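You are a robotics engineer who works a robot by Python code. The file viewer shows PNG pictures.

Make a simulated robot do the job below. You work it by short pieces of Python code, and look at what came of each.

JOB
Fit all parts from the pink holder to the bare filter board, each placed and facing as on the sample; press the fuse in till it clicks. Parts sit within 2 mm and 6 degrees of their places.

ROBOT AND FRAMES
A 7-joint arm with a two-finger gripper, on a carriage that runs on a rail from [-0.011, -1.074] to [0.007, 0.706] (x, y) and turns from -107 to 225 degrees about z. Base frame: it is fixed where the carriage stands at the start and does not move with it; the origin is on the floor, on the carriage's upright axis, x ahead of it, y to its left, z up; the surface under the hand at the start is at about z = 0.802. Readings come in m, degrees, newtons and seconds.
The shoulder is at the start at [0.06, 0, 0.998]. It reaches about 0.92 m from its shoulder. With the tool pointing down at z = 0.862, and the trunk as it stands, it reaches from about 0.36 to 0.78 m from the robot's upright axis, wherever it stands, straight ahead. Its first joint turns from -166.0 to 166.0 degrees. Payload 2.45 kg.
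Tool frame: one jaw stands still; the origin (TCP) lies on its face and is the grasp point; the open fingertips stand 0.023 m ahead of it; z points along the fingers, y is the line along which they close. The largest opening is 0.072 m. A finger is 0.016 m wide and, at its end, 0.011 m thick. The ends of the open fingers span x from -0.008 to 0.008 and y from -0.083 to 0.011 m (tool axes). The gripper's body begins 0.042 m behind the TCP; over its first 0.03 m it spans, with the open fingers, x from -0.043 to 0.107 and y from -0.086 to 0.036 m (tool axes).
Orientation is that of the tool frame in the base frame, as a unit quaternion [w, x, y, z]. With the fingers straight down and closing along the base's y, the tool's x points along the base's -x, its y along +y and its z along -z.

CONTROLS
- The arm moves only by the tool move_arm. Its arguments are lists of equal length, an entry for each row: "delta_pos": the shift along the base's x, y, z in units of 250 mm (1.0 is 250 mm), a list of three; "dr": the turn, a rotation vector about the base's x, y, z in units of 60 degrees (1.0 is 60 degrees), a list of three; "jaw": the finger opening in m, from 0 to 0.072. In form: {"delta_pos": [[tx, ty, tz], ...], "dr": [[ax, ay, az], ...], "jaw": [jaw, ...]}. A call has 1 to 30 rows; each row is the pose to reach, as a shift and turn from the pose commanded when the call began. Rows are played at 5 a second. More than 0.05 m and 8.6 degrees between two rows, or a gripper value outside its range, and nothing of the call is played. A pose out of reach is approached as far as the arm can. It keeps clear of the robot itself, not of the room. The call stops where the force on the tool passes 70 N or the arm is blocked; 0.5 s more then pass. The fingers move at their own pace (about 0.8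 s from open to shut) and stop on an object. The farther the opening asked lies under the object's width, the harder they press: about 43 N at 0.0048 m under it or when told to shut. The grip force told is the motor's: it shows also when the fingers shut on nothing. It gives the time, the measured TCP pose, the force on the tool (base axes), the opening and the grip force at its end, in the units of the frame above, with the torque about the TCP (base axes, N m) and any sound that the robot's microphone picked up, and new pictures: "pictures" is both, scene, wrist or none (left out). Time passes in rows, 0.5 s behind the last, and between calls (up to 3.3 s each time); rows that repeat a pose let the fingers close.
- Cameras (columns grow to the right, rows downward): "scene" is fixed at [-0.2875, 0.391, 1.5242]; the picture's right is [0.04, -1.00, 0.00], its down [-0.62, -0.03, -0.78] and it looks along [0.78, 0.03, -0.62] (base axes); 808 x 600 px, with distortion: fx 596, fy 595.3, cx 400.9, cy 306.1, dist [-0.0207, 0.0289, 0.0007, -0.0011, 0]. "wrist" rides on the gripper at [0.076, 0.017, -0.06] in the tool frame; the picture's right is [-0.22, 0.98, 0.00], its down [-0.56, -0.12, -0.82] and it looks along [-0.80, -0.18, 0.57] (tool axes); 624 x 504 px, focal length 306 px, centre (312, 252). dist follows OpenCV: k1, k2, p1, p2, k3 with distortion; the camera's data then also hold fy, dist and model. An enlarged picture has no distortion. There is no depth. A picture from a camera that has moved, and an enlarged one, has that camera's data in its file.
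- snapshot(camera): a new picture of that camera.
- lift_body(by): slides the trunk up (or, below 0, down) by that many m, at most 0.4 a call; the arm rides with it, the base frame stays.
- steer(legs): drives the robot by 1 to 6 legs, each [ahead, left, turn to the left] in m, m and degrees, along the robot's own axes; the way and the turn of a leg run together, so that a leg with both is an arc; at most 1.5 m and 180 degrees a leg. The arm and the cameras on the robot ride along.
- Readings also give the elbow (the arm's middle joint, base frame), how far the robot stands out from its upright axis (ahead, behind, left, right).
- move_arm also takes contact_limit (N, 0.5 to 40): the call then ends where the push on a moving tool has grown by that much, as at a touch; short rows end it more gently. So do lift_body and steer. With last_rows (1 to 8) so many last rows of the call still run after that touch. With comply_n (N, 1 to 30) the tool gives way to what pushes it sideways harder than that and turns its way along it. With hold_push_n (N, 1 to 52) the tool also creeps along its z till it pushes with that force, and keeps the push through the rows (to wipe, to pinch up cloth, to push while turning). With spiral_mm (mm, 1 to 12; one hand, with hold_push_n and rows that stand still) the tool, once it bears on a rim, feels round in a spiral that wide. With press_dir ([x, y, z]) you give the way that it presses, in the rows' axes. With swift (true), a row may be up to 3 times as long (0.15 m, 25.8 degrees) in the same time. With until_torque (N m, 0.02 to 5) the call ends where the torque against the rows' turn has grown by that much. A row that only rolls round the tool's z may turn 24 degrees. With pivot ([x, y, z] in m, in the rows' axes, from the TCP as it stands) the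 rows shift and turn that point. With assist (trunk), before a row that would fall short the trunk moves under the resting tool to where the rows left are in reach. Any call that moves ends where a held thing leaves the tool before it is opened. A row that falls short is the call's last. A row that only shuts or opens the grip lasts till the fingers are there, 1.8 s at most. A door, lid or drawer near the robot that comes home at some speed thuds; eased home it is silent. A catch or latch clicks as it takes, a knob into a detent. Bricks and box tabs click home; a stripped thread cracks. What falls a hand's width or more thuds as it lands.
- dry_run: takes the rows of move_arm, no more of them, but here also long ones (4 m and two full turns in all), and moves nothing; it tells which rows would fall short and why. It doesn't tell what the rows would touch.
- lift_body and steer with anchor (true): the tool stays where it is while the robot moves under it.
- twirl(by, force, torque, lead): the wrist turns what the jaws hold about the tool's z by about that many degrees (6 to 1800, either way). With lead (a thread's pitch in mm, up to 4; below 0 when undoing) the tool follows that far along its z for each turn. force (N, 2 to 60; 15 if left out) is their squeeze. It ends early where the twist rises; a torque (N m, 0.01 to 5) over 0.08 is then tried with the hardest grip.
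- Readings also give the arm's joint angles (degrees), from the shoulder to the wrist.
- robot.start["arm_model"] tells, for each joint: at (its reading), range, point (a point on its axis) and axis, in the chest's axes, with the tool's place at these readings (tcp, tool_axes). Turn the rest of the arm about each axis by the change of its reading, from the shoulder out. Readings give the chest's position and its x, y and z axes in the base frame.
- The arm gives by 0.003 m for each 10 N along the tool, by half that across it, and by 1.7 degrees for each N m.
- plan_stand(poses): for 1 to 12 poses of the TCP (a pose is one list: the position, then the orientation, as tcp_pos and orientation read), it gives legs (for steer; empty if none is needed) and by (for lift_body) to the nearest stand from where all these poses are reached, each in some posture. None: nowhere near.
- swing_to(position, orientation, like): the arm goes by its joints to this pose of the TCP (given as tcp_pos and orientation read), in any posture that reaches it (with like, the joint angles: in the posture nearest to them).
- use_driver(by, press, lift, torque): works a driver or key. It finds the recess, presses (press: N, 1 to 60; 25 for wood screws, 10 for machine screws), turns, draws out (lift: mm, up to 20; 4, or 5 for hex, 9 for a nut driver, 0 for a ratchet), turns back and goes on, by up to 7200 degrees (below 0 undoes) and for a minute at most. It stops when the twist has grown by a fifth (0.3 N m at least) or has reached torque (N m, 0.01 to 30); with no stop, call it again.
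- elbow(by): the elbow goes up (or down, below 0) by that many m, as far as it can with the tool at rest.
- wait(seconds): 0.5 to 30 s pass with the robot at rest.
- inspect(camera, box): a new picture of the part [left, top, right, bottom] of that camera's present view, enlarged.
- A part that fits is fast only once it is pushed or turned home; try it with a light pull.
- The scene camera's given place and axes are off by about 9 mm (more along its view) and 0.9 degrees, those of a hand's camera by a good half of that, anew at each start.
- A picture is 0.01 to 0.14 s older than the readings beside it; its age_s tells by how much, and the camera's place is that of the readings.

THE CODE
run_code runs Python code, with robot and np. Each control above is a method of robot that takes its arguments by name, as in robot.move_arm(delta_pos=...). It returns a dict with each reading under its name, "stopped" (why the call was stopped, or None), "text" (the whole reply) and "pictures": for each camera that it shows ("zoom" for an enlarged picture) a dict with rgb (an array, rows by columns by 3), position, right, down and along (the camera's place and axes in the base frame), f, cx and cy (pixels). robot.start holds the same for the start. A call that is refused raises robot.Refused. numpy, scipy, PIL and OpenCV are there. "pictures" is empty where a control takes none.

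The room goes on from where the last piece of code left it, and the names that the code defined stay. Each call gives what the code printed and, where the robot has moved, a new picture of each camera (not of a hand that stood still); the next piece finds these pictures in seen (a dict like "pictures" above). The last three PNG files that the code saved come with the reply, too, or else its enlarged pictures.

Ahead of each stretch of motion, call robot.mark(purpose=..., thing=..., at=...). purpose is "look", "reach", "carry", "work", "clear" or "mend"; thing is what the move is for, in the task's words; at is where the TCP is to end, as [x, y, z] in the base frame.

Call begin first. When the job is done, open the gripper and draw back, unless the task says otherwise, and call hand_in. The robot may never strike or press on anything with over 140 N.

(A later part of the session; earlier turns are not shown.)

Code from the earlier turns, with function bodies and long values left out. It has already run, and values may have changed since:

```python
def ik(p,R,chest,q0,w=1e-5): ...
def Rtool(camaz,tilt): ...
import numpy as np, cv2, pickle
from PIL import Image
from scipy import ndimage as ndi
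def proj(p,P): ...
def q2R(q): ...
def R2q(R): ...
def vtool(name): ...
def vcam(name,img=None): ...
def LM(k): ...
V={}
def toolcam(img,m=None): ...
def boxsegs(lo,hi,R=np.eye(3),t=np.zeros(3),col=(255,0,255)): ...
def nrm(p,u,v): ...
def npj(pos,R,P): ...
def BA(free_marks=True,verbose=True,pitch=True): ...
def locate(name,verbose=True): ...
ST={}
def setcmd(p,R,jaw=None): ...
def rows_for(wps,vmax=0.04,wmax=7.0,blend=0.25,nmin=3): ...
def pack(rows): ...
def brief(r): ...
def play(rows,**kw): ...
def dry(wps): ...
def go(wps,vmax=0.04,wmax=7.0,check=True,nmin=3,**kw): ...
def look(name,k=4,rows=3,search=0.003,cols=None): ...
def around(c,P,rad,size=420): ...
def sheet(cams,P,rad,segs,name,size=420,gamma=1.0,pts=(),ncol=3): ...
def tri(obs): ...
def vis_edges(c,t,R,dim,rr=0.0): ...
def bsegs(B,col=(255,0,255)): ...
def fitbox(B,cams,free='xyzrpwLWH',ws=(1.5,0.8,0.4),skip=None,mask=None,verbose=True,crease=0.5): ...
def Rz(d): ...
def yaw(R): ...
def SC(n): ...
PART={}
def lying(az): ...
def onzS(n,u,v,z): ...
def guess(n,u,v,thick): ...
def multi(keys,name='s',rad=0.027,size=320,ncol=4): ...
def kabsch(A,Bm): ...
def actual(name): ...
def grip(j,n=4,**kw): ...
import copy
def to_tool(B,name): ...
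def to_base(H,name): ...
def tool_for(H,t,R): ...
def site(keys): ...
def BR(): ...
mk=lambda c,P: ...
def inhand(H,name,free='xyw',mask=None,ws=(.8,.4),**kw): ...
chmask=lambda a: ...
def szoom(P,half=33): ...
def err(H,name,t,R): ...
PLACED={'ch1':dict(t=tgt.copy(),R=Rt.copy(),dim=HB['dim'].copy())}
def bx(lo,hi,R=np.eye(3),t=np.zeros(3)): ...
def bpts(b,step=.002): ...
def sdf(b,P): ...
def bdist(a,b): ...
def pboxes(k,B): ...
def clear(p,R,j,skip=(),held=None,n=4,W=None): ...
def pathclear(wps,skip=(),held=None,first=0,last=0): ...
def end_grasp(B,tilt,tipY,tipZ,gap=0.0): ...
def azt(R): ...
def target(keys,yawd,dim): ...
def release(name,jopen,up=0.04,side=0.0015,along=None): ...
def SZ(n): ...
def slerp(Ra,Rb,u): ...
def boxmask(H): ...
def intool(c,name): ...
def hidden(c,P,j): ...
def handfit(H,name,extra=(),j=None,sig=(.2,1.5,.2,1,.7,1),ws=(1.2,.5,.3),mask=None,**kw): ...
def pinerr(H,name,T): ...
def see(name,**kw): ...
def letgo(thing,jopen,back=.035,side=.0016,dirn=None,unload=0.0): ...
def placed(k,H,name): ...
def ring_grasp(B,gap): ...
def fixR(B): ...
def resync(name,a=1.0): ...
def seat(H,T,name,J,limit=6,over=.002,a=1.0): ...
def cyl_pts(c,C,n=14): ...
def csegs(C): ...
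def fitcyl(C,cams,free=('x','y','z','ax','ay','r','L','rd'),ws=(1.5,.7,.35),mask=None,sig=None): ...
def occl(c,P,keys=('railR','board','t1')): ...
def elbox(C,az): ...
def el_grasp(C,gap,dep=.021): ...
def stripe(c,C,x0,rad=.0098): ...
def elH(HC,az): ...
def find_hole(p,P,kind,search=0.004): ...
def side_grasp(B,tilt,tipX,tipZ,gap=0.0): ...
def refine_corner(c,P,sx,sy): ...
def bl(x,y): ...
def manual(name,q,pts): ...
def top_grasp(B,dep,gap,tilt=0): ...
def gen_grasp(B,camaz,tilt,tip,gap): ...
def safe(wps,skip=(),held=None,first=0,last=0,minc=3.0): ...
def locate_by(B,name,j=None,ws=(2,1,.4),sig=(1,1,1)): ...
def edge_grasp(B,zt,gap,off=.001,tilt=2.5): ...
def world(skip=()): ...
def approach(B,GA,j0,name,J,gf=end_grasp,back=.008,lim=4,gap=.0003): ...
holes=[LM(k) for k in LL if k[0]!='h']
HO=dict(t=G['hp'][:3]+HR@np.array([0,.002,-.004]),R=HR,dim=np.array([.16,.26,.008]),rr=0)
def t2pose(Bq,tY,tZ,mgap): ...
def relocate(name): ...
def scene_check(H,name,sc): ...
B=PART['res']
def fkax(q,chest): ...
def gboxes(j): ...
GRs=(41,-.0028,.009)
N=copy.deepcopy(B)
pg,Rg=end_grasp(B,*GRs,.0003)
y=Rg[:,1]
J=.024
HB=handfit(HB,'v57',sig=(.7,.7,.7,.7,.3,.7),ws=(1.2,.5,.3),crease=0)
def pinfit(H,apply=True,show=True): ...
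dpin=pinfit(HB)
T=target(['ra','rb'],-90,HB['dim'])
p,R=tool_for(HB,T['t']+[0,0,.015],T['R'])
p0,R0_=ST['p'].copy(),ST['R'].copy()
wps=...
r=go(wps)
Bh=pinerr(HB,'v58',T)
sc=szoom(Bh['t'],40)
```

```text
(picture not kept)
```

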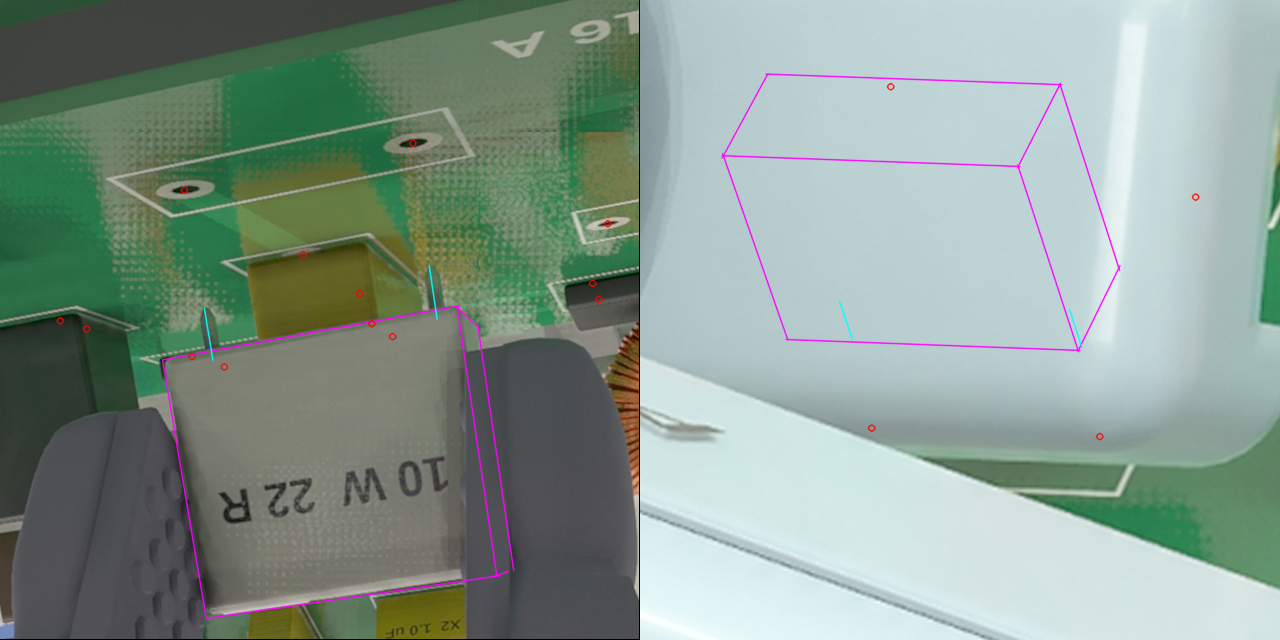

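```python
resync('v58',.65)
p,R=tool_for(HB,T['t']+[0,0,.008],T['R'])
r=go([(p,R,J)],vmax=.008)
look('v59',k=6,rows=3,cols=range(1,5)); relocate('v59'); Bh=pinerr(HB,'v59',T)
cs=sheet([vcam('v59')],Bh['t']-[0,0,.016],0.021,bsegs(Bh),'s',size=900,gamma=0.6,pts=holes);
```

```text
resync mm [ 1.18 -0.43  0.63] deg [0.05 0.01 0.03] x 0.65
dry: every row is in reach
t 177.9 tcp [0.3547, 0.8087, 0.8688] off cmd mm [-0.3 -0.6  0.3] deg [ 0.1  0.2 -0. ] F [-0.8, -0.1, -0.7] w 0.0269 gf 25.6 q [-105.0, 49.9, -53.5, 127.7, -3.5, 0.6, 73.1] stopped None
   extra {"joints allow a turn about the tool's z of": [170.0, -320.0]}
v59 3 holes; offset mm [-0.5599 -0.2561  0.    ] sd [0.1463 0.0707 0.    ]
v59 3 rms mm 0.007 d [-0.02  0.36  0.1 ] [-0.03 -0.03  0.01]
v59 3 rms mm 0.007 d [-0.02  0.36  0.1 ] [-0.03 -0.03  0.01]
v59 3 holes; offset mm [ 0.0103 -0.0011  0.    ] sd [0.0376 0.0026 0.    ]
v59 3 rms mm 0.007 d [0.03 0.34 0.08] [-0.02 -0.04  0.02]
dict_keys(['x1b', 'ra', 'rb'])
pin tips - holes mm [-0.21 -0.45  2.92] [-0.19 -0.45  2.93] | deg [-0.02  0.12  0.06]
at 178 s; pictures: scene, wrist, _.png, s.png
```

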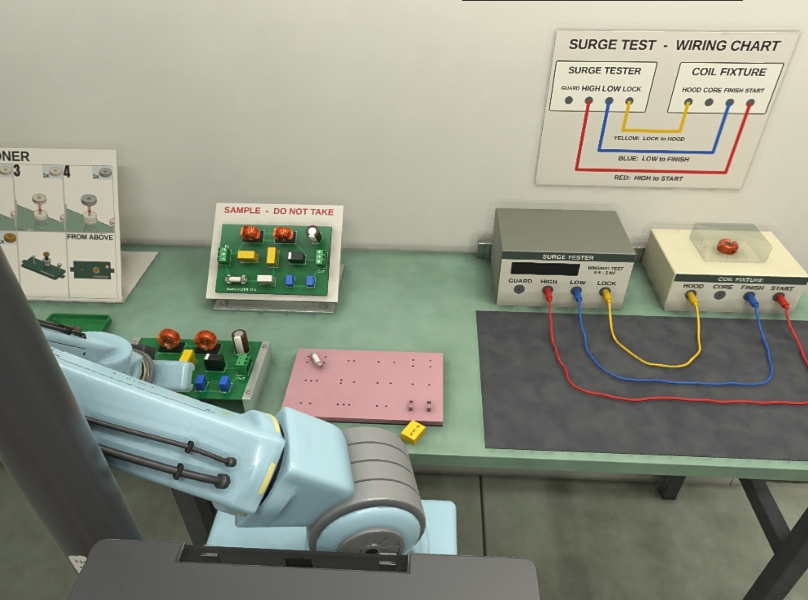

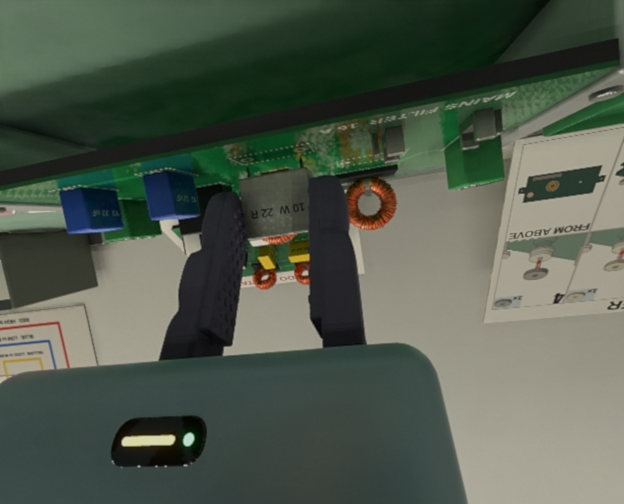

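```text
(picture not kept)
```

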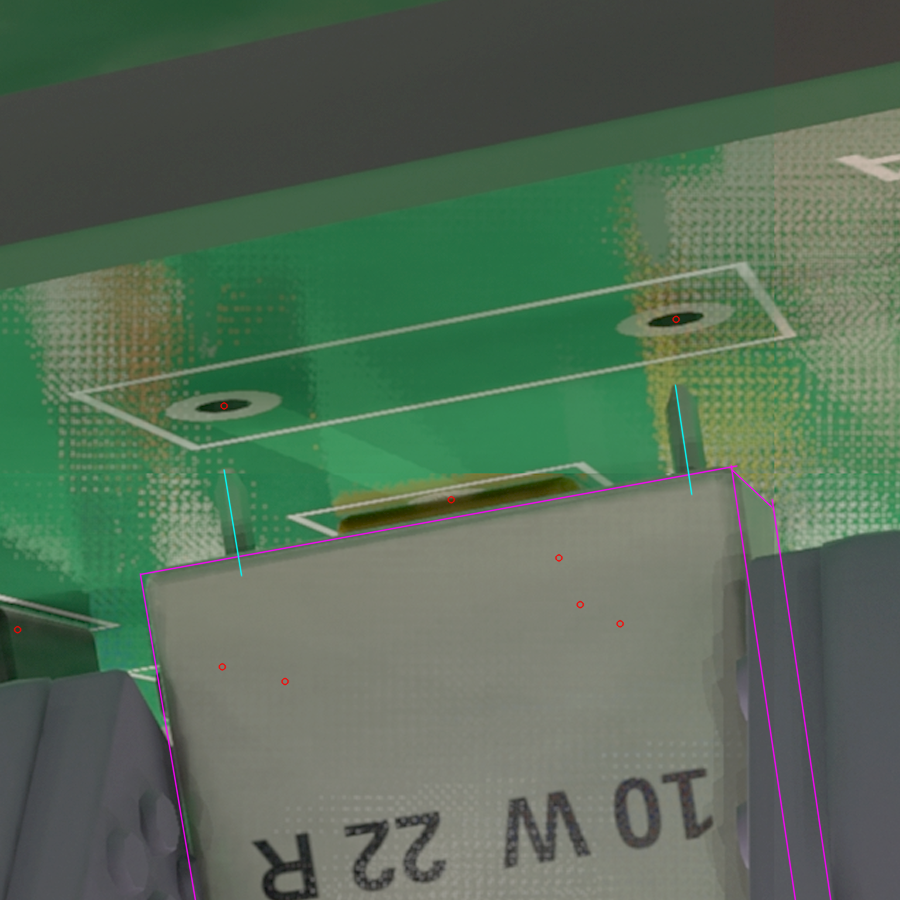

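```python
THING='resistor'
r=seat(HB,T,'v59',J,limit=5,a=.55)
look('v60',rows=2); Bh=pinerr(HB,'v60',T)
sheet([vcam('v60')],Bh['t']-[0,0,.008],0.026,bsegs(Bh),'s',size=640,gamma=0.6);
```

```text
resync mm [-0.15 -0.46 -0.04] deg [-0.02  0.12  0.06] x 0.55
t 180.5 tcp [0.3546, 0.8095, 0.861] off cmd mm [0. 0. 0.] deg [0. 0. 0.] F [-0.6, -0.4, -0.6] w 0.0269 gf 25.8 q [-104.6, 50.9, -52.8, 127.6, -2.8, -0.3, 73.6] stopped stopped in row 10: the force on the tool changed by as much as was asked; the commanded pose now lies on the row's line, as far along as the tool got
   extra {"joints allow a turn about the tool's z of": [260.0, -160.0], 'stopped in row 10': "the force on the tool changed by as much as was asked; the commanded pose now lies on the row's line, as far along as the tool got"}
v60 no holes
pin tips - holes mm [-0.75 -0.38 -5.01] [-0.76 -0.38 -5.03] | deg [ 0.04  0.14 -0.01]
at 180 s; pictures: scene, wrist, _.png, s.png
```

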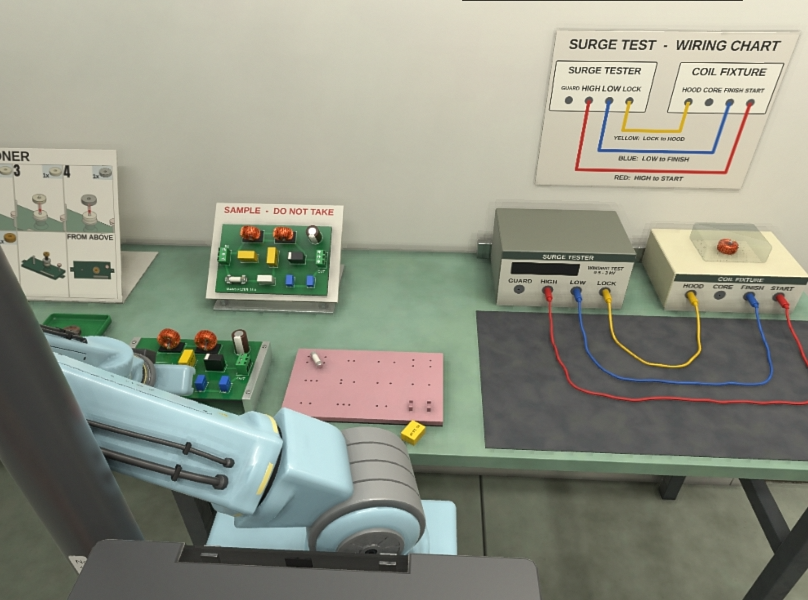

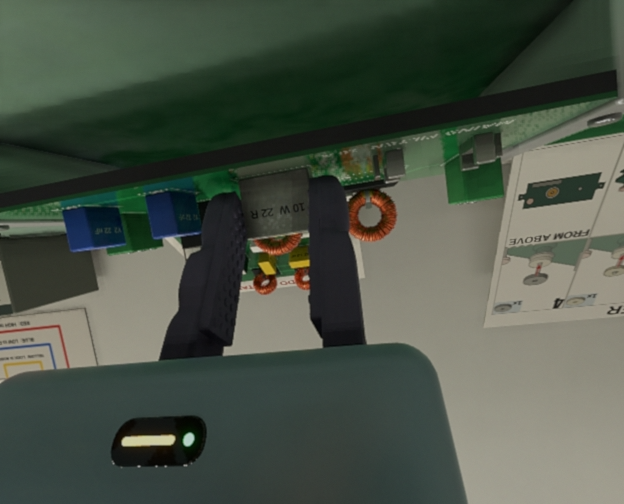

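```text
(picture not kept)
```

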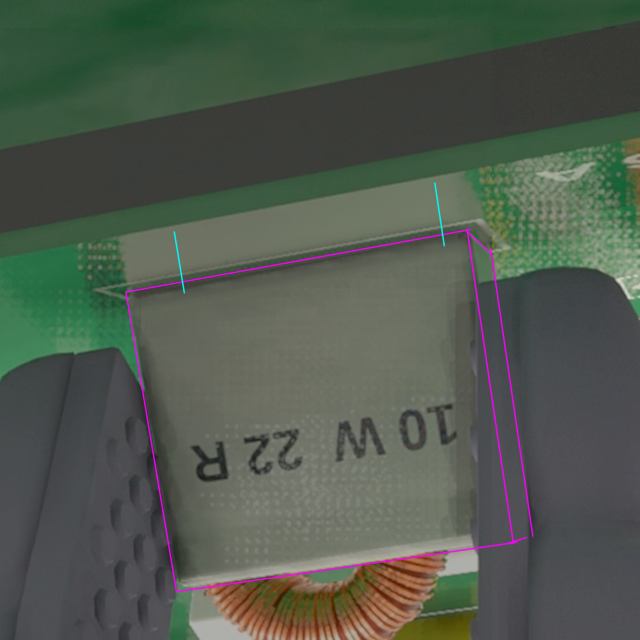

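```python
PLACED['res']=target(['ra','rb'],-90,HB['dim']); PART.pop('res')
B=PART['x2b']; B['pins']=[(-.01372,0),(.01372,0)]; B['dim']=np.array([.0319,.015,.0248])
cams=[SZ('e'),vcam('v2'),vcam('v39'),vcam('v40')]; Wd=world(['x2b'])
fitbox(B,cams,'xyzw',ws=(1,.5,.3),mask=lambda c,P: occl(c,P,('holder',)) or proj(c,P)[0,1]<8)
sheet(cams,B['t'],0.028,bsegs(B),'s',size=340,ncol=4,gamma=.8)
def overlap(B,p,R):
    Y,Zz=np.meshgrid(np.arange(-.5,.5,.02)*B['dim'][1],np.arange(-.5,.5,.02)*B['dim'][2]); P=(np.c_[np.zeros(Y.size),Y.ravel(),Zz.ravel()]@B['R'].T+B['t']-p)@R
    return ((abs(P[:,0])<.0075)&(P[:,2]<.0225)).mean()*B['dim'][1]*B['dim'][2]*1e6
for tl in (34,38,42):
    out=[]
    for tY in (0.001,0,-.002,-.004):
        for tZ in np.arange(.014,.0225,.001):
            p,R=end_grasp(B,tl,tY,tZ,.0012); c=clear(p,R,.04,skip=['x2b'],n=2)
            if c[0][0]>=1.3: out.append((round(overlap(B,p,R)),tY,round(tZ,3),c)); break
    print(tl,out)
```

```text
n 483 med mm 0.058 t [0.3131 0.4039 0.8072] dim [31.9 15.  24.8] X [-0.841  0.54   0.   ] Z [-0.54  -0.841  0.   ]
34 [(25, -0.002, np.float64(0.022), [(1.3, 'f0', 'holder'), (2.8, 'f0', 'table')]), (22, -0.004, np.float64(0.021), [(1.5, 'f0', 'holder'), (4.8, 'f0', 'table')])]
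38 [(21, -0.004, np.float64(0.021), [(1.5, 'f0', 'holder'), (5.2, 'f0', 'table')])]
42 [(21, -0.004, np.float64(0.021), [(1.4, 'f0', 'holder'), (5.5, 'f0', 'table')])]
at 180 s; pictures: s.png
```

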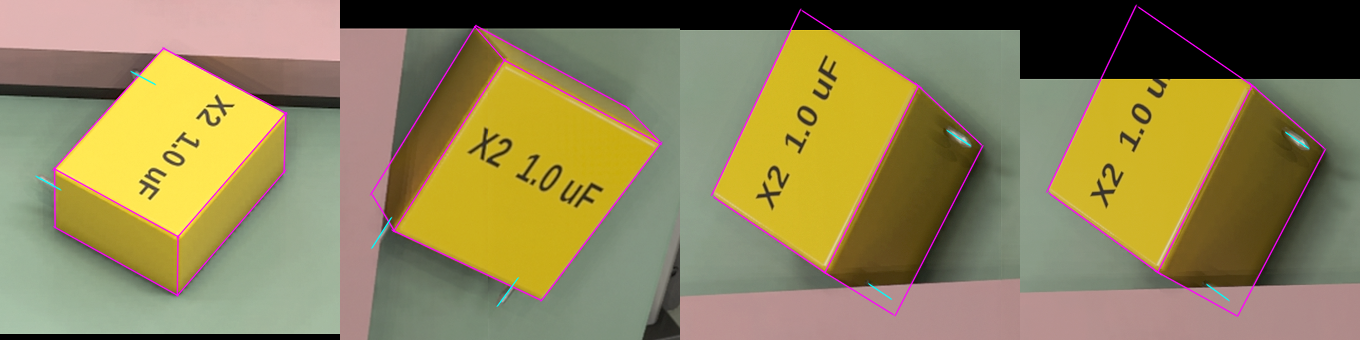

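```python
for tY in (-.004,-.005,-.006,-.007,-.008,-.009):
    for tZ in np.arange(.008,.0225,.0005):
        p,R=end_grasp(B,37,tY,tZ,.0015); c=clear(p,R,.04,skip=['x2b'],n=2)
        if c[0][0]>=1.0: print(tY,round(tZ,4),round(overlap(B,p,R)),c,'patch from s=%.1f'%((tZ-.0124-(tY+.0075)/np.tan(np.radians(53)))*1e3),'depth %.1f'%((tY+.0075+.008*np.sin(np.radians(53)))*1e3)); break
for push in (.008,.010,.012):
    B2=copy.deepcopy(B); B2['t']=B['t']+B['R'][:,0]*push
    print(push,[clear(*end_grasp(B2,37,-.001,tZ,.0012),.04,skip=['x2b'],n=1) for tZ in (.010,.012,.014)])
T=target(['x1a','x1b'],-90,B['dim']); pp,Rp=end_grasp(T,37,-.001,.012,.002); print('put',azt(Rp),clear(pp,Rp,.037,skip=['x2b'],n=5))
ps,Rg=end_grasp(B,37,-.006,.0195,.0015)
for ys in (.52,.55,.58):
    ch=np.array([.005,ys,.9975]); q,e=ik(ps,Rg,ch,np.array([40,50,-20,140,58,79,-41.])); q2,e2=ik(pp,Rp,ch,np.array([-100,50,-52,127,-3,0,73.])); print(ys,np.round(q),round(e,4),np.round(q2),round(e2,4))
print(robot.plan_stand(poses=[list(ps)+R2q(Rg),list(ps+[0,0,.04])+R2q(Rg),list(pp)+R2q(Rp),[.464,.578,.84]+R2q(Rtool(207,0))])['text'])
```

```text
-0.004 0.02 29 [(1.0, 'f0', 'holder'), (5.1, 'f0', 'table')] patch from s=5.0 depth 9.9
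-0.005 0.02 23 [(1.1, 'f0', 'holder'), (6.1, 'f0', 'table')] patch from s=5.7 depth 8.9
-0.006 0.019 25 [(1.0, 'f0', 'holder'), (7.1, 'f0', 'table')] patch from s=5.5 depth 7.9
-0.007 0.018 25 [(1.0, 'f0', 'holder'), (8.1, 'f0', 'table')] patch from s=5.2 depth 6.9
-0.008 0.018 18 [(1.2, 'f0', 'holder'), (9.1, 'f0', 'table')] patch from s=6.0 depth 5.9
-0.009 0.0165 17 [(1.0, 'f0', 'holder'), (10.1, 'f0', 'table')] patch from s=5.2 depth 4.9
0.008 [[(1.2, 'f0', 'holder')], [(2.1, 'f0', 'table')], [(2.1, 'f0', 'table')]]
0.01 [[(2.1, 'f0', 'table')], [(2.1, 'f0', 'table')], [(2.1, 'f0', 'table')]]
0.012 [[(2.1, 'f0', 'table')], [(2.1, 'f0', 'table')], [(2.1, 'f0', 'table')]]
put (np.float64(179.3), np.float64(37.0), np.float64(0.0)) [(7.2, 'f0', 'board'), (7.8, 'm1', 'x2a'), (8.5, 'f1', 't1'), (15.7, 'm1', 'res'), (18.8, 'f1', 'clips')]
0.52 [ 39.  47. -23. 141.  51.  79. -35.] 0.0 [-91.  46. -47. 126.  -7.  -2.  69.] 0.0
0.55 [ 41.  47. -24. 137.  47.  81. -32.] 0.0 [-90.  45. -48. 131.  -8.  -7.  70.] 0.0
0.58 [ 42.  48. -25. 132.  42.  84. -30.] 0.0 [-89.  44. -49. 135.  -8. -12.  71.] 0.0
legs: [[0.0003, 0.0713, 0.0]]
by: 0.0
at 180 s; pictures: scene, wrist
```

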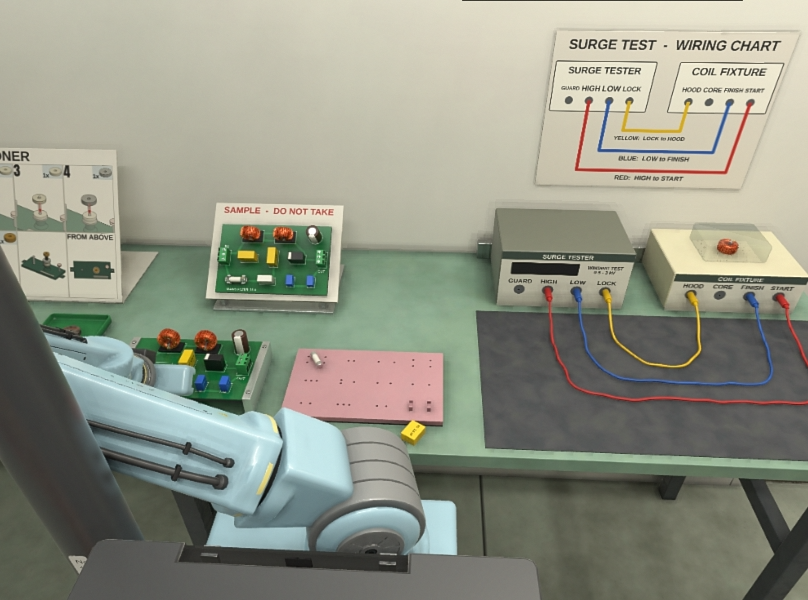

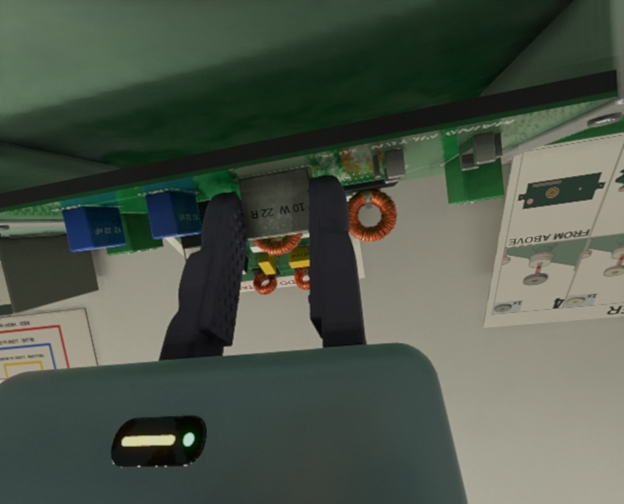

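```python
r=letgo('resistor',.0325,back=.042,side=.0018,dirn=[-.3,0,1])
see('v61')
robot.mark(purpose='reach',thing='second X2 capacitor',at=ps.tolist())
r=robot.steer(legs=[[0,0.10,0]],anchor=True); ST['r']=r; print(r['text'])
setcmd(r['tcp_pos'],q2R(r['orientation']))
see('v62'); resync('v62',.7)
```

```text
t 183.3 tcp [0.3428, 0.8116, 0.9001] off cmd mm [ 0.3  0.3 -1.1] deg [ 0.1 -0.   0.1] F [-0.6, -0.3, -0.5] w 0.033 gf 0.0 q [-107.4, 44.0, -54.1, 127.7, -32.9, 7.0, 97.0] stopped None
   extra {"joints allow a turn about the tool's z of": [0.0, -310.0]}
v61 3 holes; offset mm [-1.4286  0.4635  0.    ] sd [0.0296 0.9913 0.    ]
v61 3 rms mm 0.005 d [-0.16  0.35  0.52] [-0.04 -0.02 -0.09]
v61 3 holes; offset mm [-0.0054 -0.0004  0.    ] sd [0.0064 0.0059 0.    ]
v61 3 rms mm 0.003 d [-0.23  0.32  0.55] [-0.03 -0.02 -0.07]
clock: 183.8
tcp_pos: [0.3432, 0.8116, 0.8996]
orientation: [0.349, 0.004, 0.937, 0.0]
contact_force: [0.4, -0.1, 0.6]
ft_torque: [0.0, 0.04, -0.02]
grip_width: 0.033
grasp_force: 0.0
joint angles: [-107.4, 44.1, -54.1, 127.7, -32.7, 7.0, 96.9]
elbow: [0.0062, 0.7431, 1.2712]
trunk travel left (down, up): [-0.48, 0.11]
robot x, y, heading: [0.0041, 0.4506, -0.5]
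stands out: [0.357, 0.228, 0.465, 1.736]
chest position: [0.0055, 0.4521, 0.9962]
chest axes: [[1.0, -0.0066, 0.0], [0.0066, 1.0, 0.0], [0.0, 0.0, 1.0]]
cut short: leg 1
v62 2 holes; offset mm [-1.8106  0.3426  0.    ] sd [0.0316 0.1509 0.    ]
v62 2 rms mm 0.005 d [-0.13 -0.36  0.64] [-0.03 -0.02 -0.  ]
v62 3 holes; offset mm [-0.0828  0.276   0.    ] sd [0.1242 0.3885 0.    ]
v62 3 rms mm 0.004 d [-0.2  -0.16  0.66] [-0.09 -0.03 -0.1 ]
resync mm [-0.45  0.52  0.55] deg [-0.16 -0.05 -0.11] x 0.7
at 184 s; pictures: scene, wrist, _.png
```

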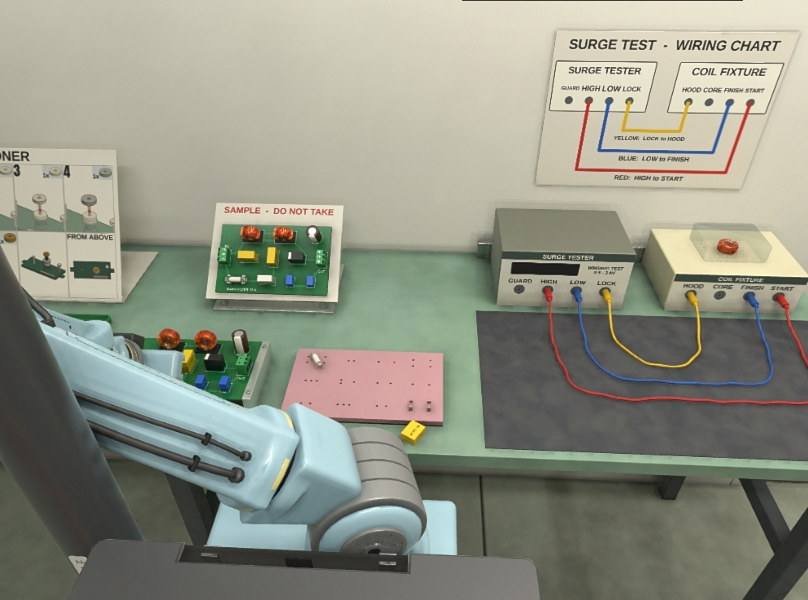

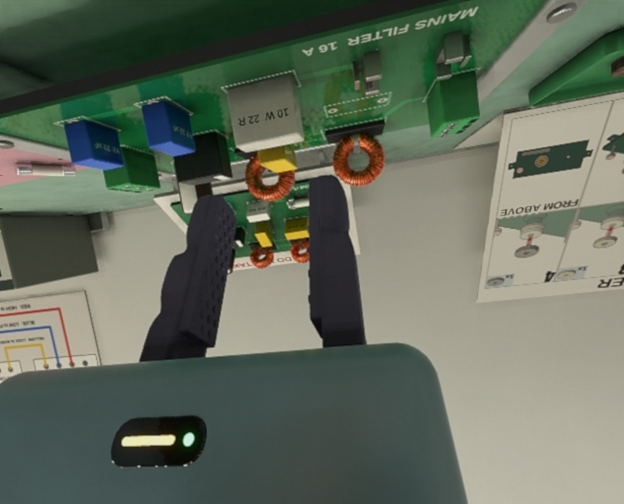

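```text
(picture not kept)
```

```python
wps=[(np.array([.38,.72,.935]),Rtool(170,18),.036),(np.array([.385,.53,.925]),Rtool(125,-10),.040)]
safe(wps,minc=10)
r=go(wps)
r=robot.steer(legs=[[0,0.10,0]],anchor=True); ST['r']=r; print(r['text'])
setcmd(r['tcp_pos'],q2R(r['orientation']))
see('v63',search=.004); resync('v63',.7)
```

```text
path 42 [(24.9, ('f0', 'res'), 0), (30.3, ('m0', 'y2a'), 1), (35.2, ('f0', 'clips'), 0), (40.6, ('m0', 'y2b'), 6), (40.8, ('body', 'res'), 2)]
dry: every row is in reach
t 187.0 tcp [0.3842, 0.5305, 0.9258] off cmd mm [-0.8  0.5  0.8] deg [ 0.2 -0.1  0. ] F [-0.2, -0.1, -0.2] w 0.0395 gf 0.0 q [-20.1, 17.5, -12.7, 135.2, 12.6, 40.0, 32.6] stopped None
   extra {"joints allow a turn about the tool's z of": [260.0, -280.0]}
clock: 189.6
tcp_pos: [0.3839, 0.5267, 0.9257]
orientation: [-0.076, 0.46, 0.884, 0.042]
contact_force: [0.0, -0.6, -0.3]
ft_torque: [-0.04, 0.02, -0.01]
grip_width: 0.0395
grasp_force: 0.1
joint angles: [-6.4, 17.5, -16.4, 135.4, 9.5, 42.4, 16.6]
elbow: [0.2227, 0.5548, 1.3714]
trunk travel left (down, up): [-0.48, 0.11]
robot x, y, heading: [0.0021, 0.5469, -0.5]
stands out: [0.461, 0.228, 0.367, 1.834]
chest position: [0.0056, 0.5484, 0.9968]
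chest axes: [[1.0, -0.0066, 0.0], [0.0066, 1.0, 0.0001], [0.0, -0.0001, 1.0]]
v63 22 holes; offset mm [-0.0085 -0.347   0.    ] sd [0.0697 0.0753 0.    ]
v63 22 rms mm 0.010 d [-0.01  0.47  0.25] [-0.    0.02 -0.04]
v63 22 holes; offset mm [0.0001 0.0018 0.    ] sd [0.009  0.0099 0.    ]
v63 22 rms mm 0.009 d [-0.    0.47  0.25] [-0.    0.03 -0.04]
resync mm [-0.5   0.68  0.54] deg [-0.07  0.04  0.  ] x 0.7
at 190 s; pictures: scene, wrist, _.png
```

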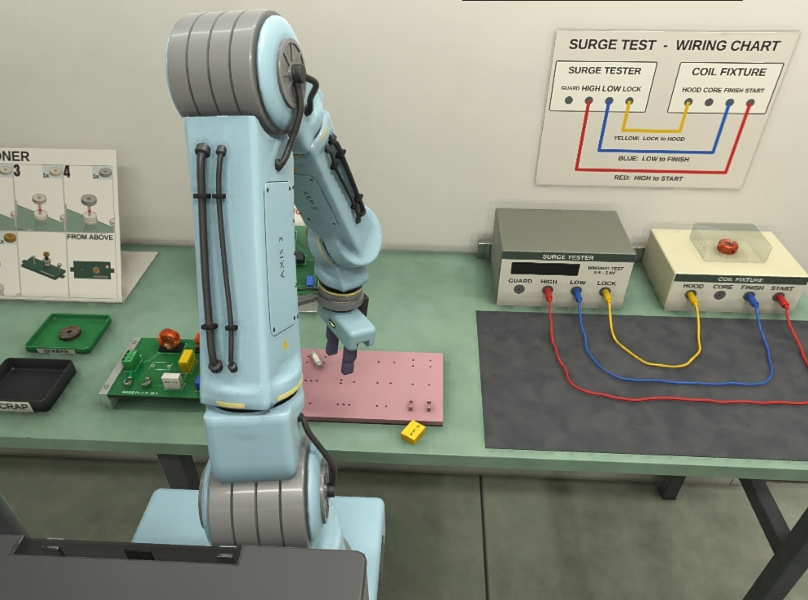

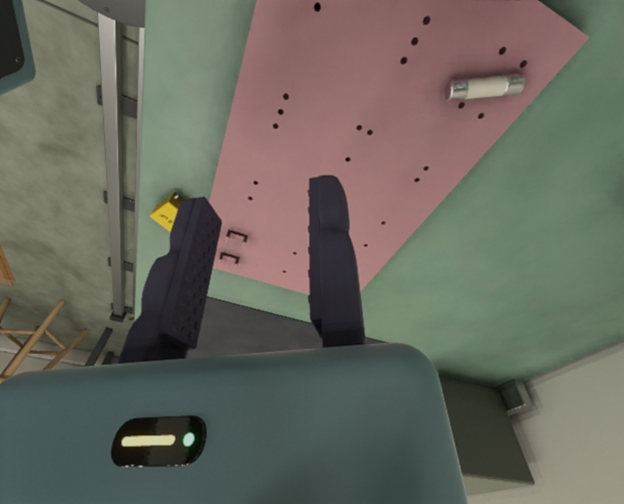

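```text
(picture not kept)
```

```python
JO=.040
ps,Rg=end_grasp(B,37,-.0065,.019,.0022)
pre=ps+[0,0,.022]
wps=[(pre+[.012,.02,.03],slerp(ST['R'],Rg,.85),JO),(pre,Rg,JO)]
safe(wps,minc=8)
r=go(wps,vmax=.03)
see('v64')
tp,tR=vtool('v64'); sc=szoom(B['t'],30)
N=copy.deepcopy(B); fitbox(N,[vcam('v64')],'xyw',ws=(1.5,.6,.3),crease=0,mask=lambda c,P: hidden(intool(c,'v64'),tR.T@(P-tp),JO)); print((N['t']-B['t'])*1e3)
sheet([vcam('v64'),sc],B['t'],0.035,lambda c:bsegs(B)(c)+bsegs(HO,(255,255,0))(c),'s',gamma=.8,size=520);
```

```text
path 42 [(14.8, ('f0', 'x2b'), 41), (17.7, ('f0', 'holder'), 41), (24.0, ('f0', 'cradle'), 40), (28.4, ('m0', 'x2b'), 37), (34.0, ('body', 'x2b'), 36)]
dry: every row is in reach
t 192.7 tcp [0.3138, 0.3732, 0.8503] off cmd mm [-1.1  0.1  0.8] deg [ 0.1 -0.   0.1] F [0.7, -0.3, 0.0] w 0.0395 gf 0.1 q [47.7, 41.3, -14.7, 137.3, 44.3, 73.9, -23.1] stopped None
   extra {"joints allow a turn about the tool's z of": [260.0, -280.0]}
v64 4 holes; offset mm [-0.4686  0.3248  0.    ] sd [0.065  0.0308 0.    ]
v64 4 rms mm 0.007 d [ 0.5  -0.14 -0.17] [-0.02  0.   -0.06]
v64 4 holes; offset mm [0.0003 0.0005 0.    ] sd [0.0032 0.0027 0.    ]
v64 4 rms mm 0.003 d [ 0.52 -0.17 -0.17] [-0.01  0.01 -0.05]
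n 75 med mm 0.028 t [0.3132 0.4039 0.8072] dim [31.9 15.  24.8] X [-0.843  0.539  0.   ] Z [-0.539 -0.843  0.   ]
[ 0.1203 -0.0855  0.    ]
at 193 s; pictures: scene, wrist, _.png, s.png
```

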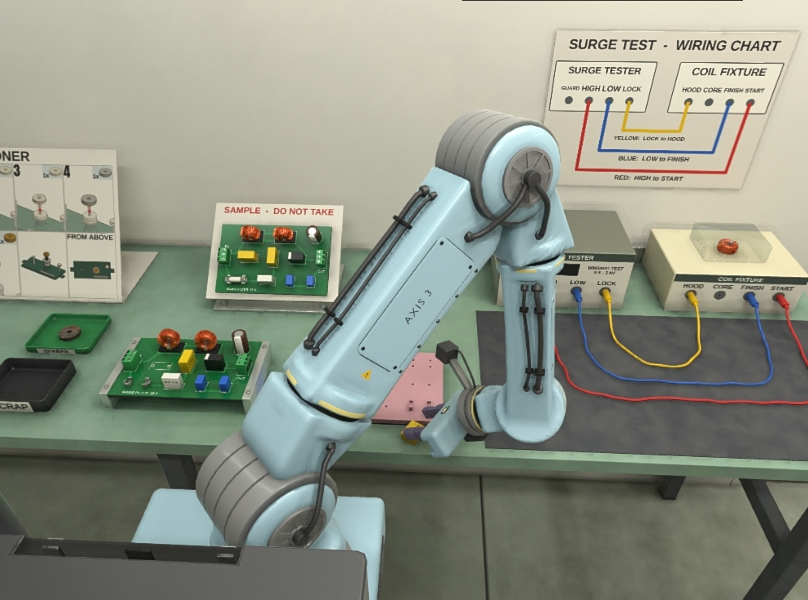

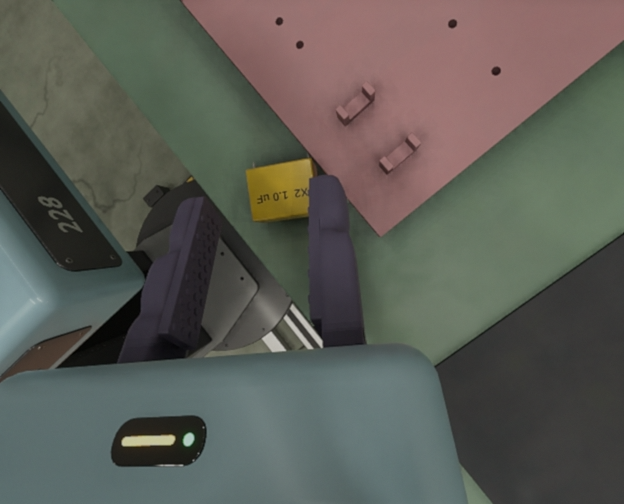

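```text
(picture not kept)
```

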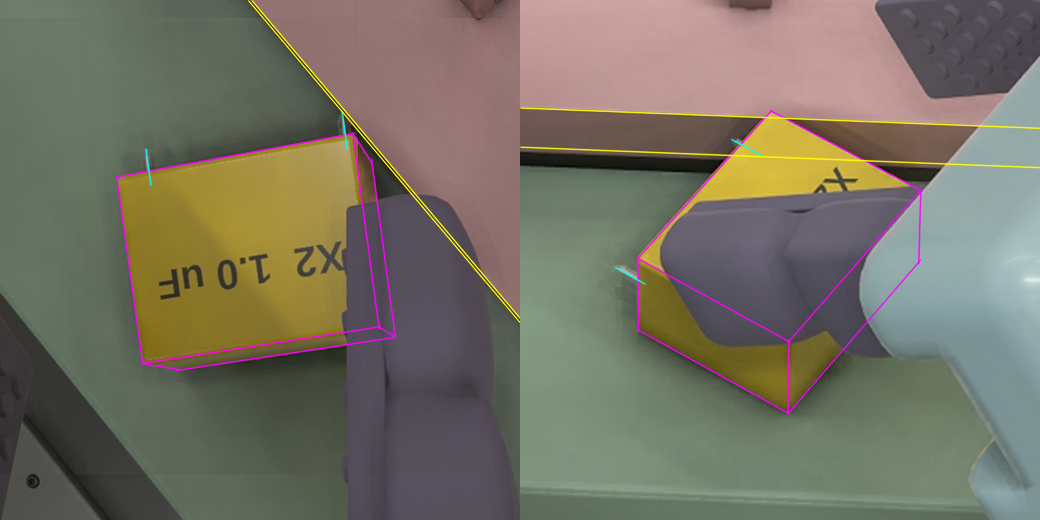

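```python
resync('v64',.6)
ps,Rg=end_grasp(B,37,-.0065,.019,.0016); y=Rg[:,1]; print(clear(ps,Rg,JO,skip=['x2b'],n=2))
rows=rows_for([(ps+[0,0,.004],Rg,JO),(ps,Rg,JO)],.008)
rows+=[(ps-y*d,Rg,JO) for d in (.002,.005,.008,.010,.011)]
r=play(rows,contact_limit=4)
see('v65')
B2=copy.deepcopy(B); B2['t']=B['t']-y*.009; B2['R']=Rz(-3)@B['R']; tp,tR=vtool('v65'); sc=szoom(B2['t'],30)
fitbox(B2,[vcam('v65'),sc],'xyw',ws=(2.5,1.5,.8,.4),crease=0,mask=lambda c,P: hidden(intool(c,'v65'),tR.T@(P-tp),JO)); print((B2['t']-B['t'])*1e3,yaw(B2['R'])-yaw(B['R']))
sheet([vcam('v65'),sc],B2['t'],0.03,bsegs(B2),'s',gamma=.8,size=520);
```

```text
resync mm [-1.19 -0.13  1.09] deg [-0.01 -0.06  0.12] x 0.6
[(1.0, 'f0', 'holder'), (7.6, 'f0', 'table')]
t 195.2 tcp [0.3061, 0.3793, 0.8284] off cmd mm [ 1.  -0.1  0.9] deg [-0.1  0.   0.1] F [0.3, -0.9, 0.1] w 0.0395 gf 0.1 q [48.7, 45.0, -14.1, 138.4, 47.5, 71.7, -27.6] stopped None
   extra {"joints allow a turn about the tool's z of": [270.0, -280.0]}
v65 1 holes; offset mm [0.0877 0.2145 0.    ] sd [0. 0. 0.]
v65 1 rms mm 0.000 d [-0.04 -0.19 -0.05] [-0.    0.   -0.01]
v65 1 holes; offset mm [-0.0011  0.003   0.    ] sd [0. 0. 0.]
v65 1 rms mm 0.000 d [-0.04 -0.19 -0.05] [-0.    0.   -0.01]
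n 146 med mm 0.035 t [0.3065 0.4091 0.8072] dim [31.9 15.  24.8] X [-0.806  0.591  0.   ] Z [-0.591 -0.806  0.   ]
[-6.6237  5.1192  0.    ] -3.543304836097775
at 195 s; pictures: scene, wrist, _.png, s.png
```

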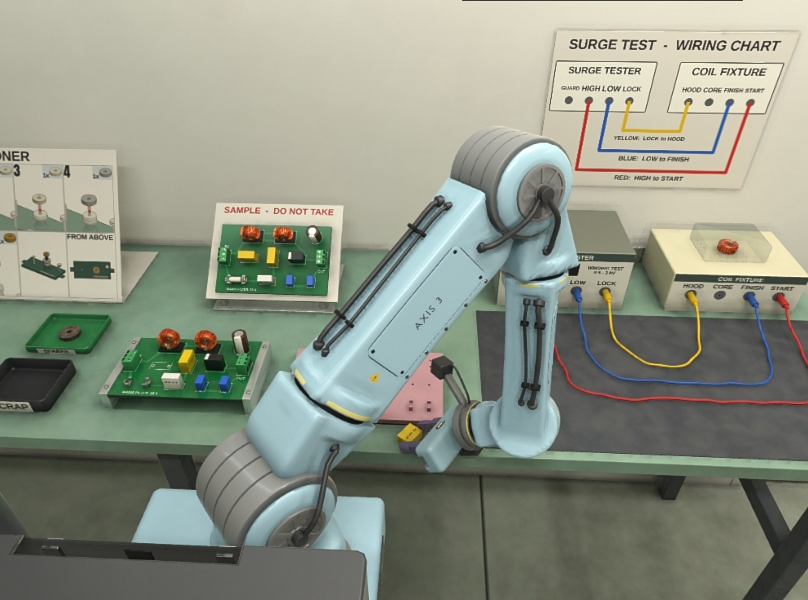

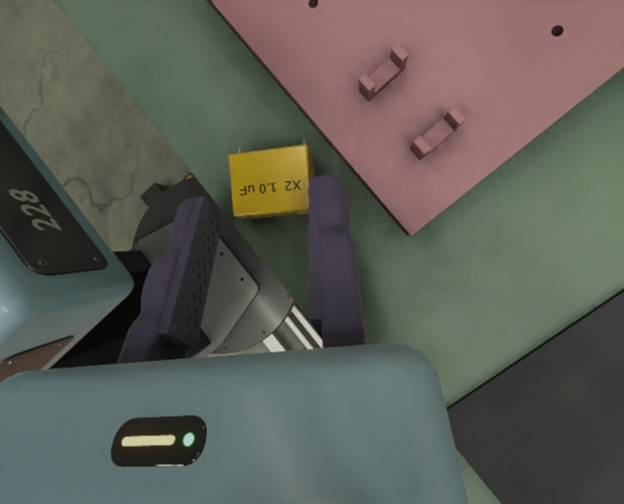

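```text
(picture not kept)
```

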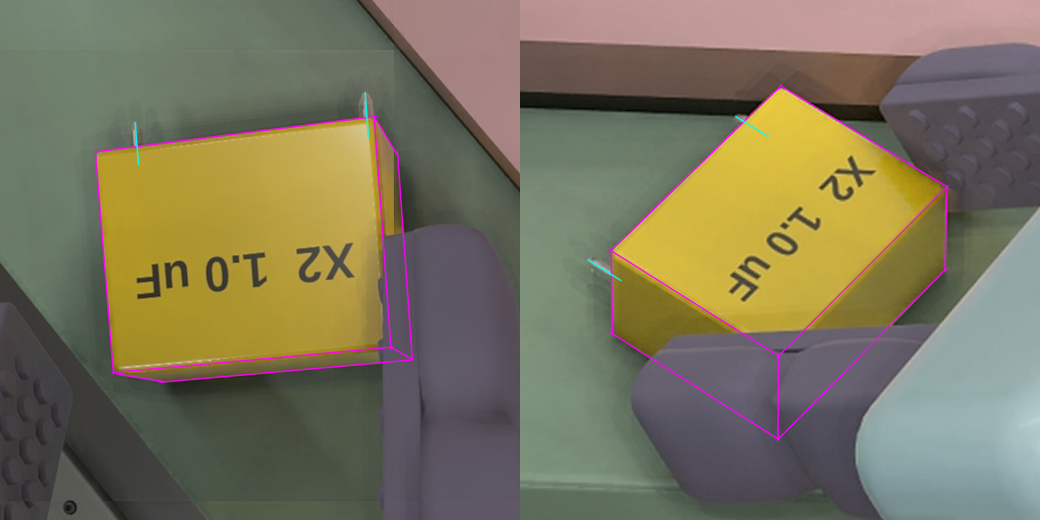

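```python
import inspect as _i
PART['x2b']=B=B2
resync('v65',.7)
print(azt(ST['R']), 'TCP in part', np.round(B['R'].T@(ST['p']-B['t'])*1e3,1), 'tip in part', np.round(B['R'].T@(ST['p']+.023*ST['R'][:,2]-B['t'])*1e3,1))
T=target(['x1a','x1b'],-90,B['dim'])
for tilt,ty,tz in [(37,-.0015,.012),(37,-.001,.011),(40,-.0015,.012),(37,0,.010),(37,-.0025,.013)]:
    p,R=end_grasp(B,tilt,ty,tz,.0012)
    print(tilt,ty,tz,np.round(p,4),azt(R),clear(p,R,JO,skip=['x2b']))
    p0,R0=end_grasp(B,tilt,ty,tz,0)
    H=dict(B); H['t']=R0.T@(B['t']-p0); H['R']=R0.T@B['R']
    pp,RR=tool_for(H,T['t'],T['R']); print('   put',np.round(pp,4),azt(RR),clear(pp,RR,.037,skip=['x2b']))
print(JO)
sheet([vcam('v65')],B['t'],.035,bsegs(B),'s',700,1.0)
```

```text
resync mm [ 0.98 -0.24  0.15] deg [-0.13  0.04  0.19] x 0.7
(np.float64(57.4), np.float64(-52.9), np.float64(0.0)) TCP in part [-17.1 -20.4  24.5] tip in part [-15.9  -6.6   6.1]
37 -0.0015 0.012 [0.3097 0.3844 0.8225] (np.float64(53.7), np.float64(-53.0), np.float64(-0.0)) [(2.6, 'f0', 'table'), (3.0, 'f0', 'holder'), (15.6, 'motor', 'table'), (21.8, 'f0', 'cradle')]
   put [0.4039 0.851  0.8641] (np.float64(179.3), np.float64(37.0), np.float64(0.0)) [(5.8, 'm1', 'x2a'), (7.2, 'f0', 'board'), (10.5, 'f1', 't1'), (15.3, 'm1', 'res')]
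37 -0.001 0.011 [0.3103 0.3852 0.822 ] (np.float64(53.7), np.float64(-53.0), np.float64(-0.0)) [(2.1, 'f0', 'table'), (2.3, 'f0', 'holder'), (15.1, 'motor', 'table'), (21.2, 'f0', 'cradle')]
   put [0.4044 0.851  0.8631] (np.float64(179.3), np.float64(37.0), np.float64(0.0)) [(5.8, 'm1', 'x2a'), (6.2, 'f0', 'board'), (10.3, 'f1', 't1'), (15.1, 'm1', 'res')]
40 -0.0015 0.012 [0.3101 0.385  0.8235] (np.float64(53.7), np.float64(-50.0), np.float64(-0.0)) [(2.8, 'f0', 'holder'), (2.8, 'f0', 'table'), (19.7, 'motor', 'table'), (21.6, 'f0', 'cradle')]
   put [0.4029 0.851  0.8634] (np.float64(179.3), np.float64(40.0), np.float64(0.0)) [(5.8, 'm1', 'x2a'), (6.9, 'f0', 'board'), (10.4, 'f1', 't1'), (13.5, 'm1', 'res')]
37 0 0.01 [0.3109 0.386  0.821 ] (np.float64(53.7), np.float64(-53.0), np.float64(-0.0)) [(1.1, 'f0', 'table'), (1.4, 'f0', 'holder'), (14.1, 'motor', 'table'), (20.6, 'f0', 'cradle')]
   put [0.4054 0.851  0.8621] (np.float64(179.3), np.float64(37.0), np.float64(0.0)) [(5.2, 'f0', 'board'), (5.8, 'm1', 'x2a'), (10.2, 'f1', 't1'), (15.3, 'm1', 'res')]
37 -0.0025 0.013 [0.3091 0.3836 0.8235] (np.float64(53.7), np.float64(-53.0), np.float64(-0.0)) [(3.6, 'f0', 'table'), (3.9, 'f0', 'holder'), (16.6, 'motor', 'table'), (22.4, 'f0', 'cradle')]
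   put [0.4029 0.851  0.8651] (np.float64(179.3), np.float64(37.0), np.float64(0.0)) [(5.8, 'm1', 'x2a'), (8.2, 'f0', 'board'), (10.9, 'f1', 't1'), (15.1, 'm1', 'res')]
0.04
at 195 s; pictures: s.png
```

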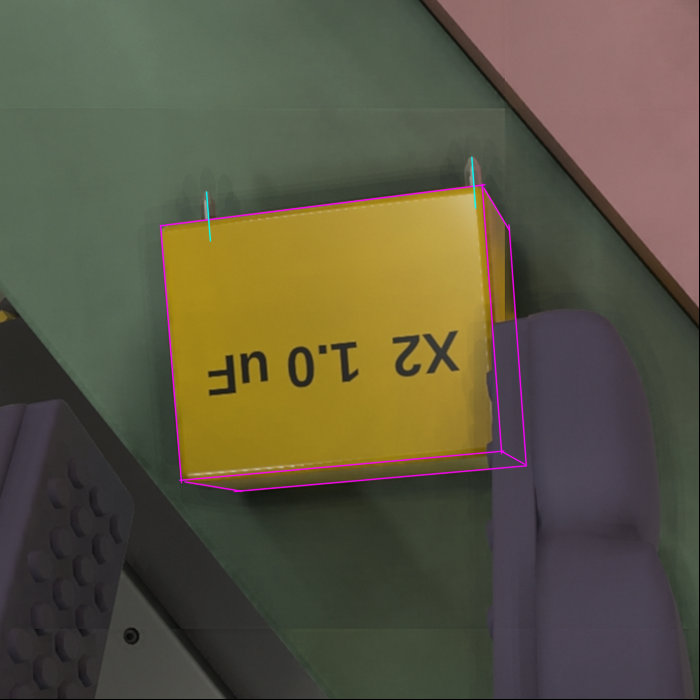

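```python
p,R=end_grasp(B,37,-.0016,.0122,.0010)
p1=ST['p']+R[:,1]*.0016+(p-ST['p'])*.15
wps=[(p1,R,JO),(p,R,JO)]
safe(wps,skip=['x2b'],minc=2)
robot.mark(purpose='reach',thing='second X2 capacitor',at=p.tolist())
r=go(wps,vmax=.004,contact_limit=4)
if not r['stopped']:
    J=.0278; grip(J,2)
see('v66')
sheet([vcam('v66')],B['t'],.035,bsegs(B),'s',700,1.0)
```

```text
path 5 [(2.7, ('f0', 'table'), 4), (3.3, ('f0', 'holder'), 4), (15.7, ('motor', 'table'), 4)]
dry: every row is in reach
t 196.6 tcp [0.3089, 0.3851, 0.8212] off cmd mm [-0.5  0.7 -1.4] deg [-0.1  0.1 -0.4] F [-0.8, 0.1, -0.2] w 0.0395 gf 0.1 q [48.6, 46.0, -13.6, 140.4, 53.5, 70.9, -29.8] stopped None
   extra {"joints allow a turn about the tool's z of": [270.0, -290.0]}
t 197.8 tcp [0.3089, 0.385, 0.8212] off cmd mm [-0.5  0.6 -1.4] deg [-0.1  0.1 -0.4] F [0.8, -0.2, 0.2] w 0.0304 gf 26.0 q [48.6, 46.0, -13.6, 140.4, 53.5, 70.9, -29.8] stopped None
   extra {'mean force': [-0.1, 0.13, 0.05], "joints allow a turn about the tool's z of": [270.0, -290.0]}
v66 2 holes; offset mm [-0.5296  0.2668  0.    ] sd [0.1737 0.1472 0.    ]
v66 2 rms mm 0.002 d [ 0.19 -0.5   0.52] [-0.03 -0.05  0.03]
v66 2 holes; offset mm [0.0013 0.003  0.    ] sd [0.0009 0.0017 0.    ]
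v66 2 rms mm 0.002 d [ 0.2  -0.5   0.52] [-0.03 -0.05  0.03]
at 198 s; pictures: scene, wrist, _.png, s.png
```

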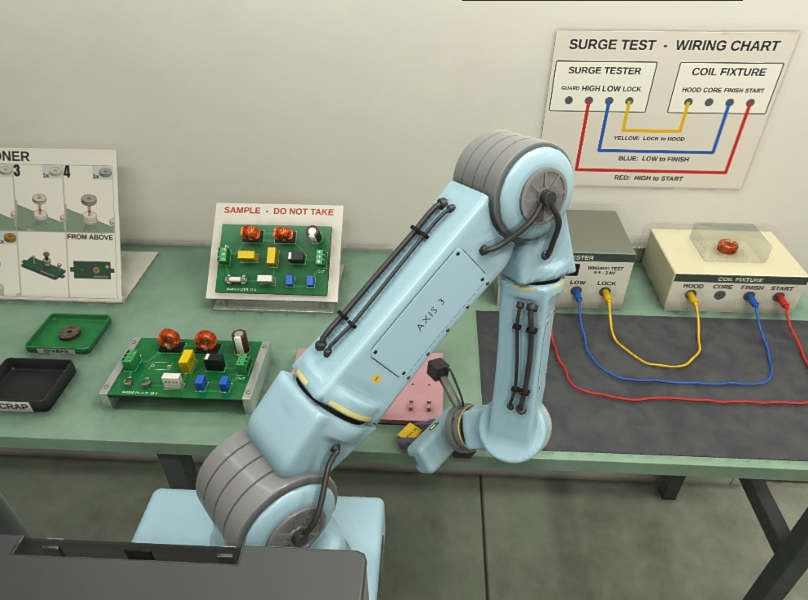

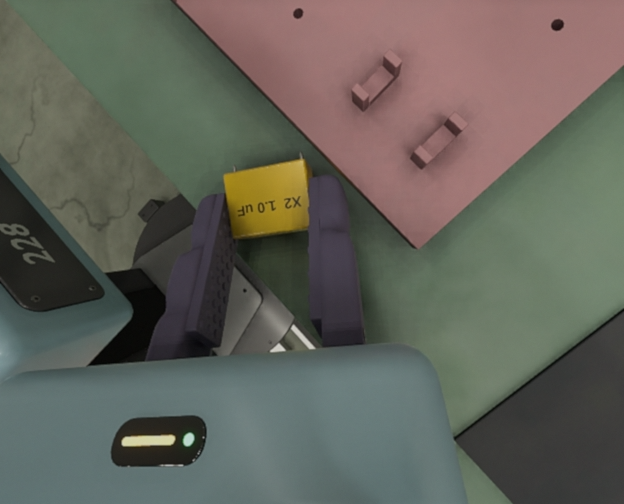

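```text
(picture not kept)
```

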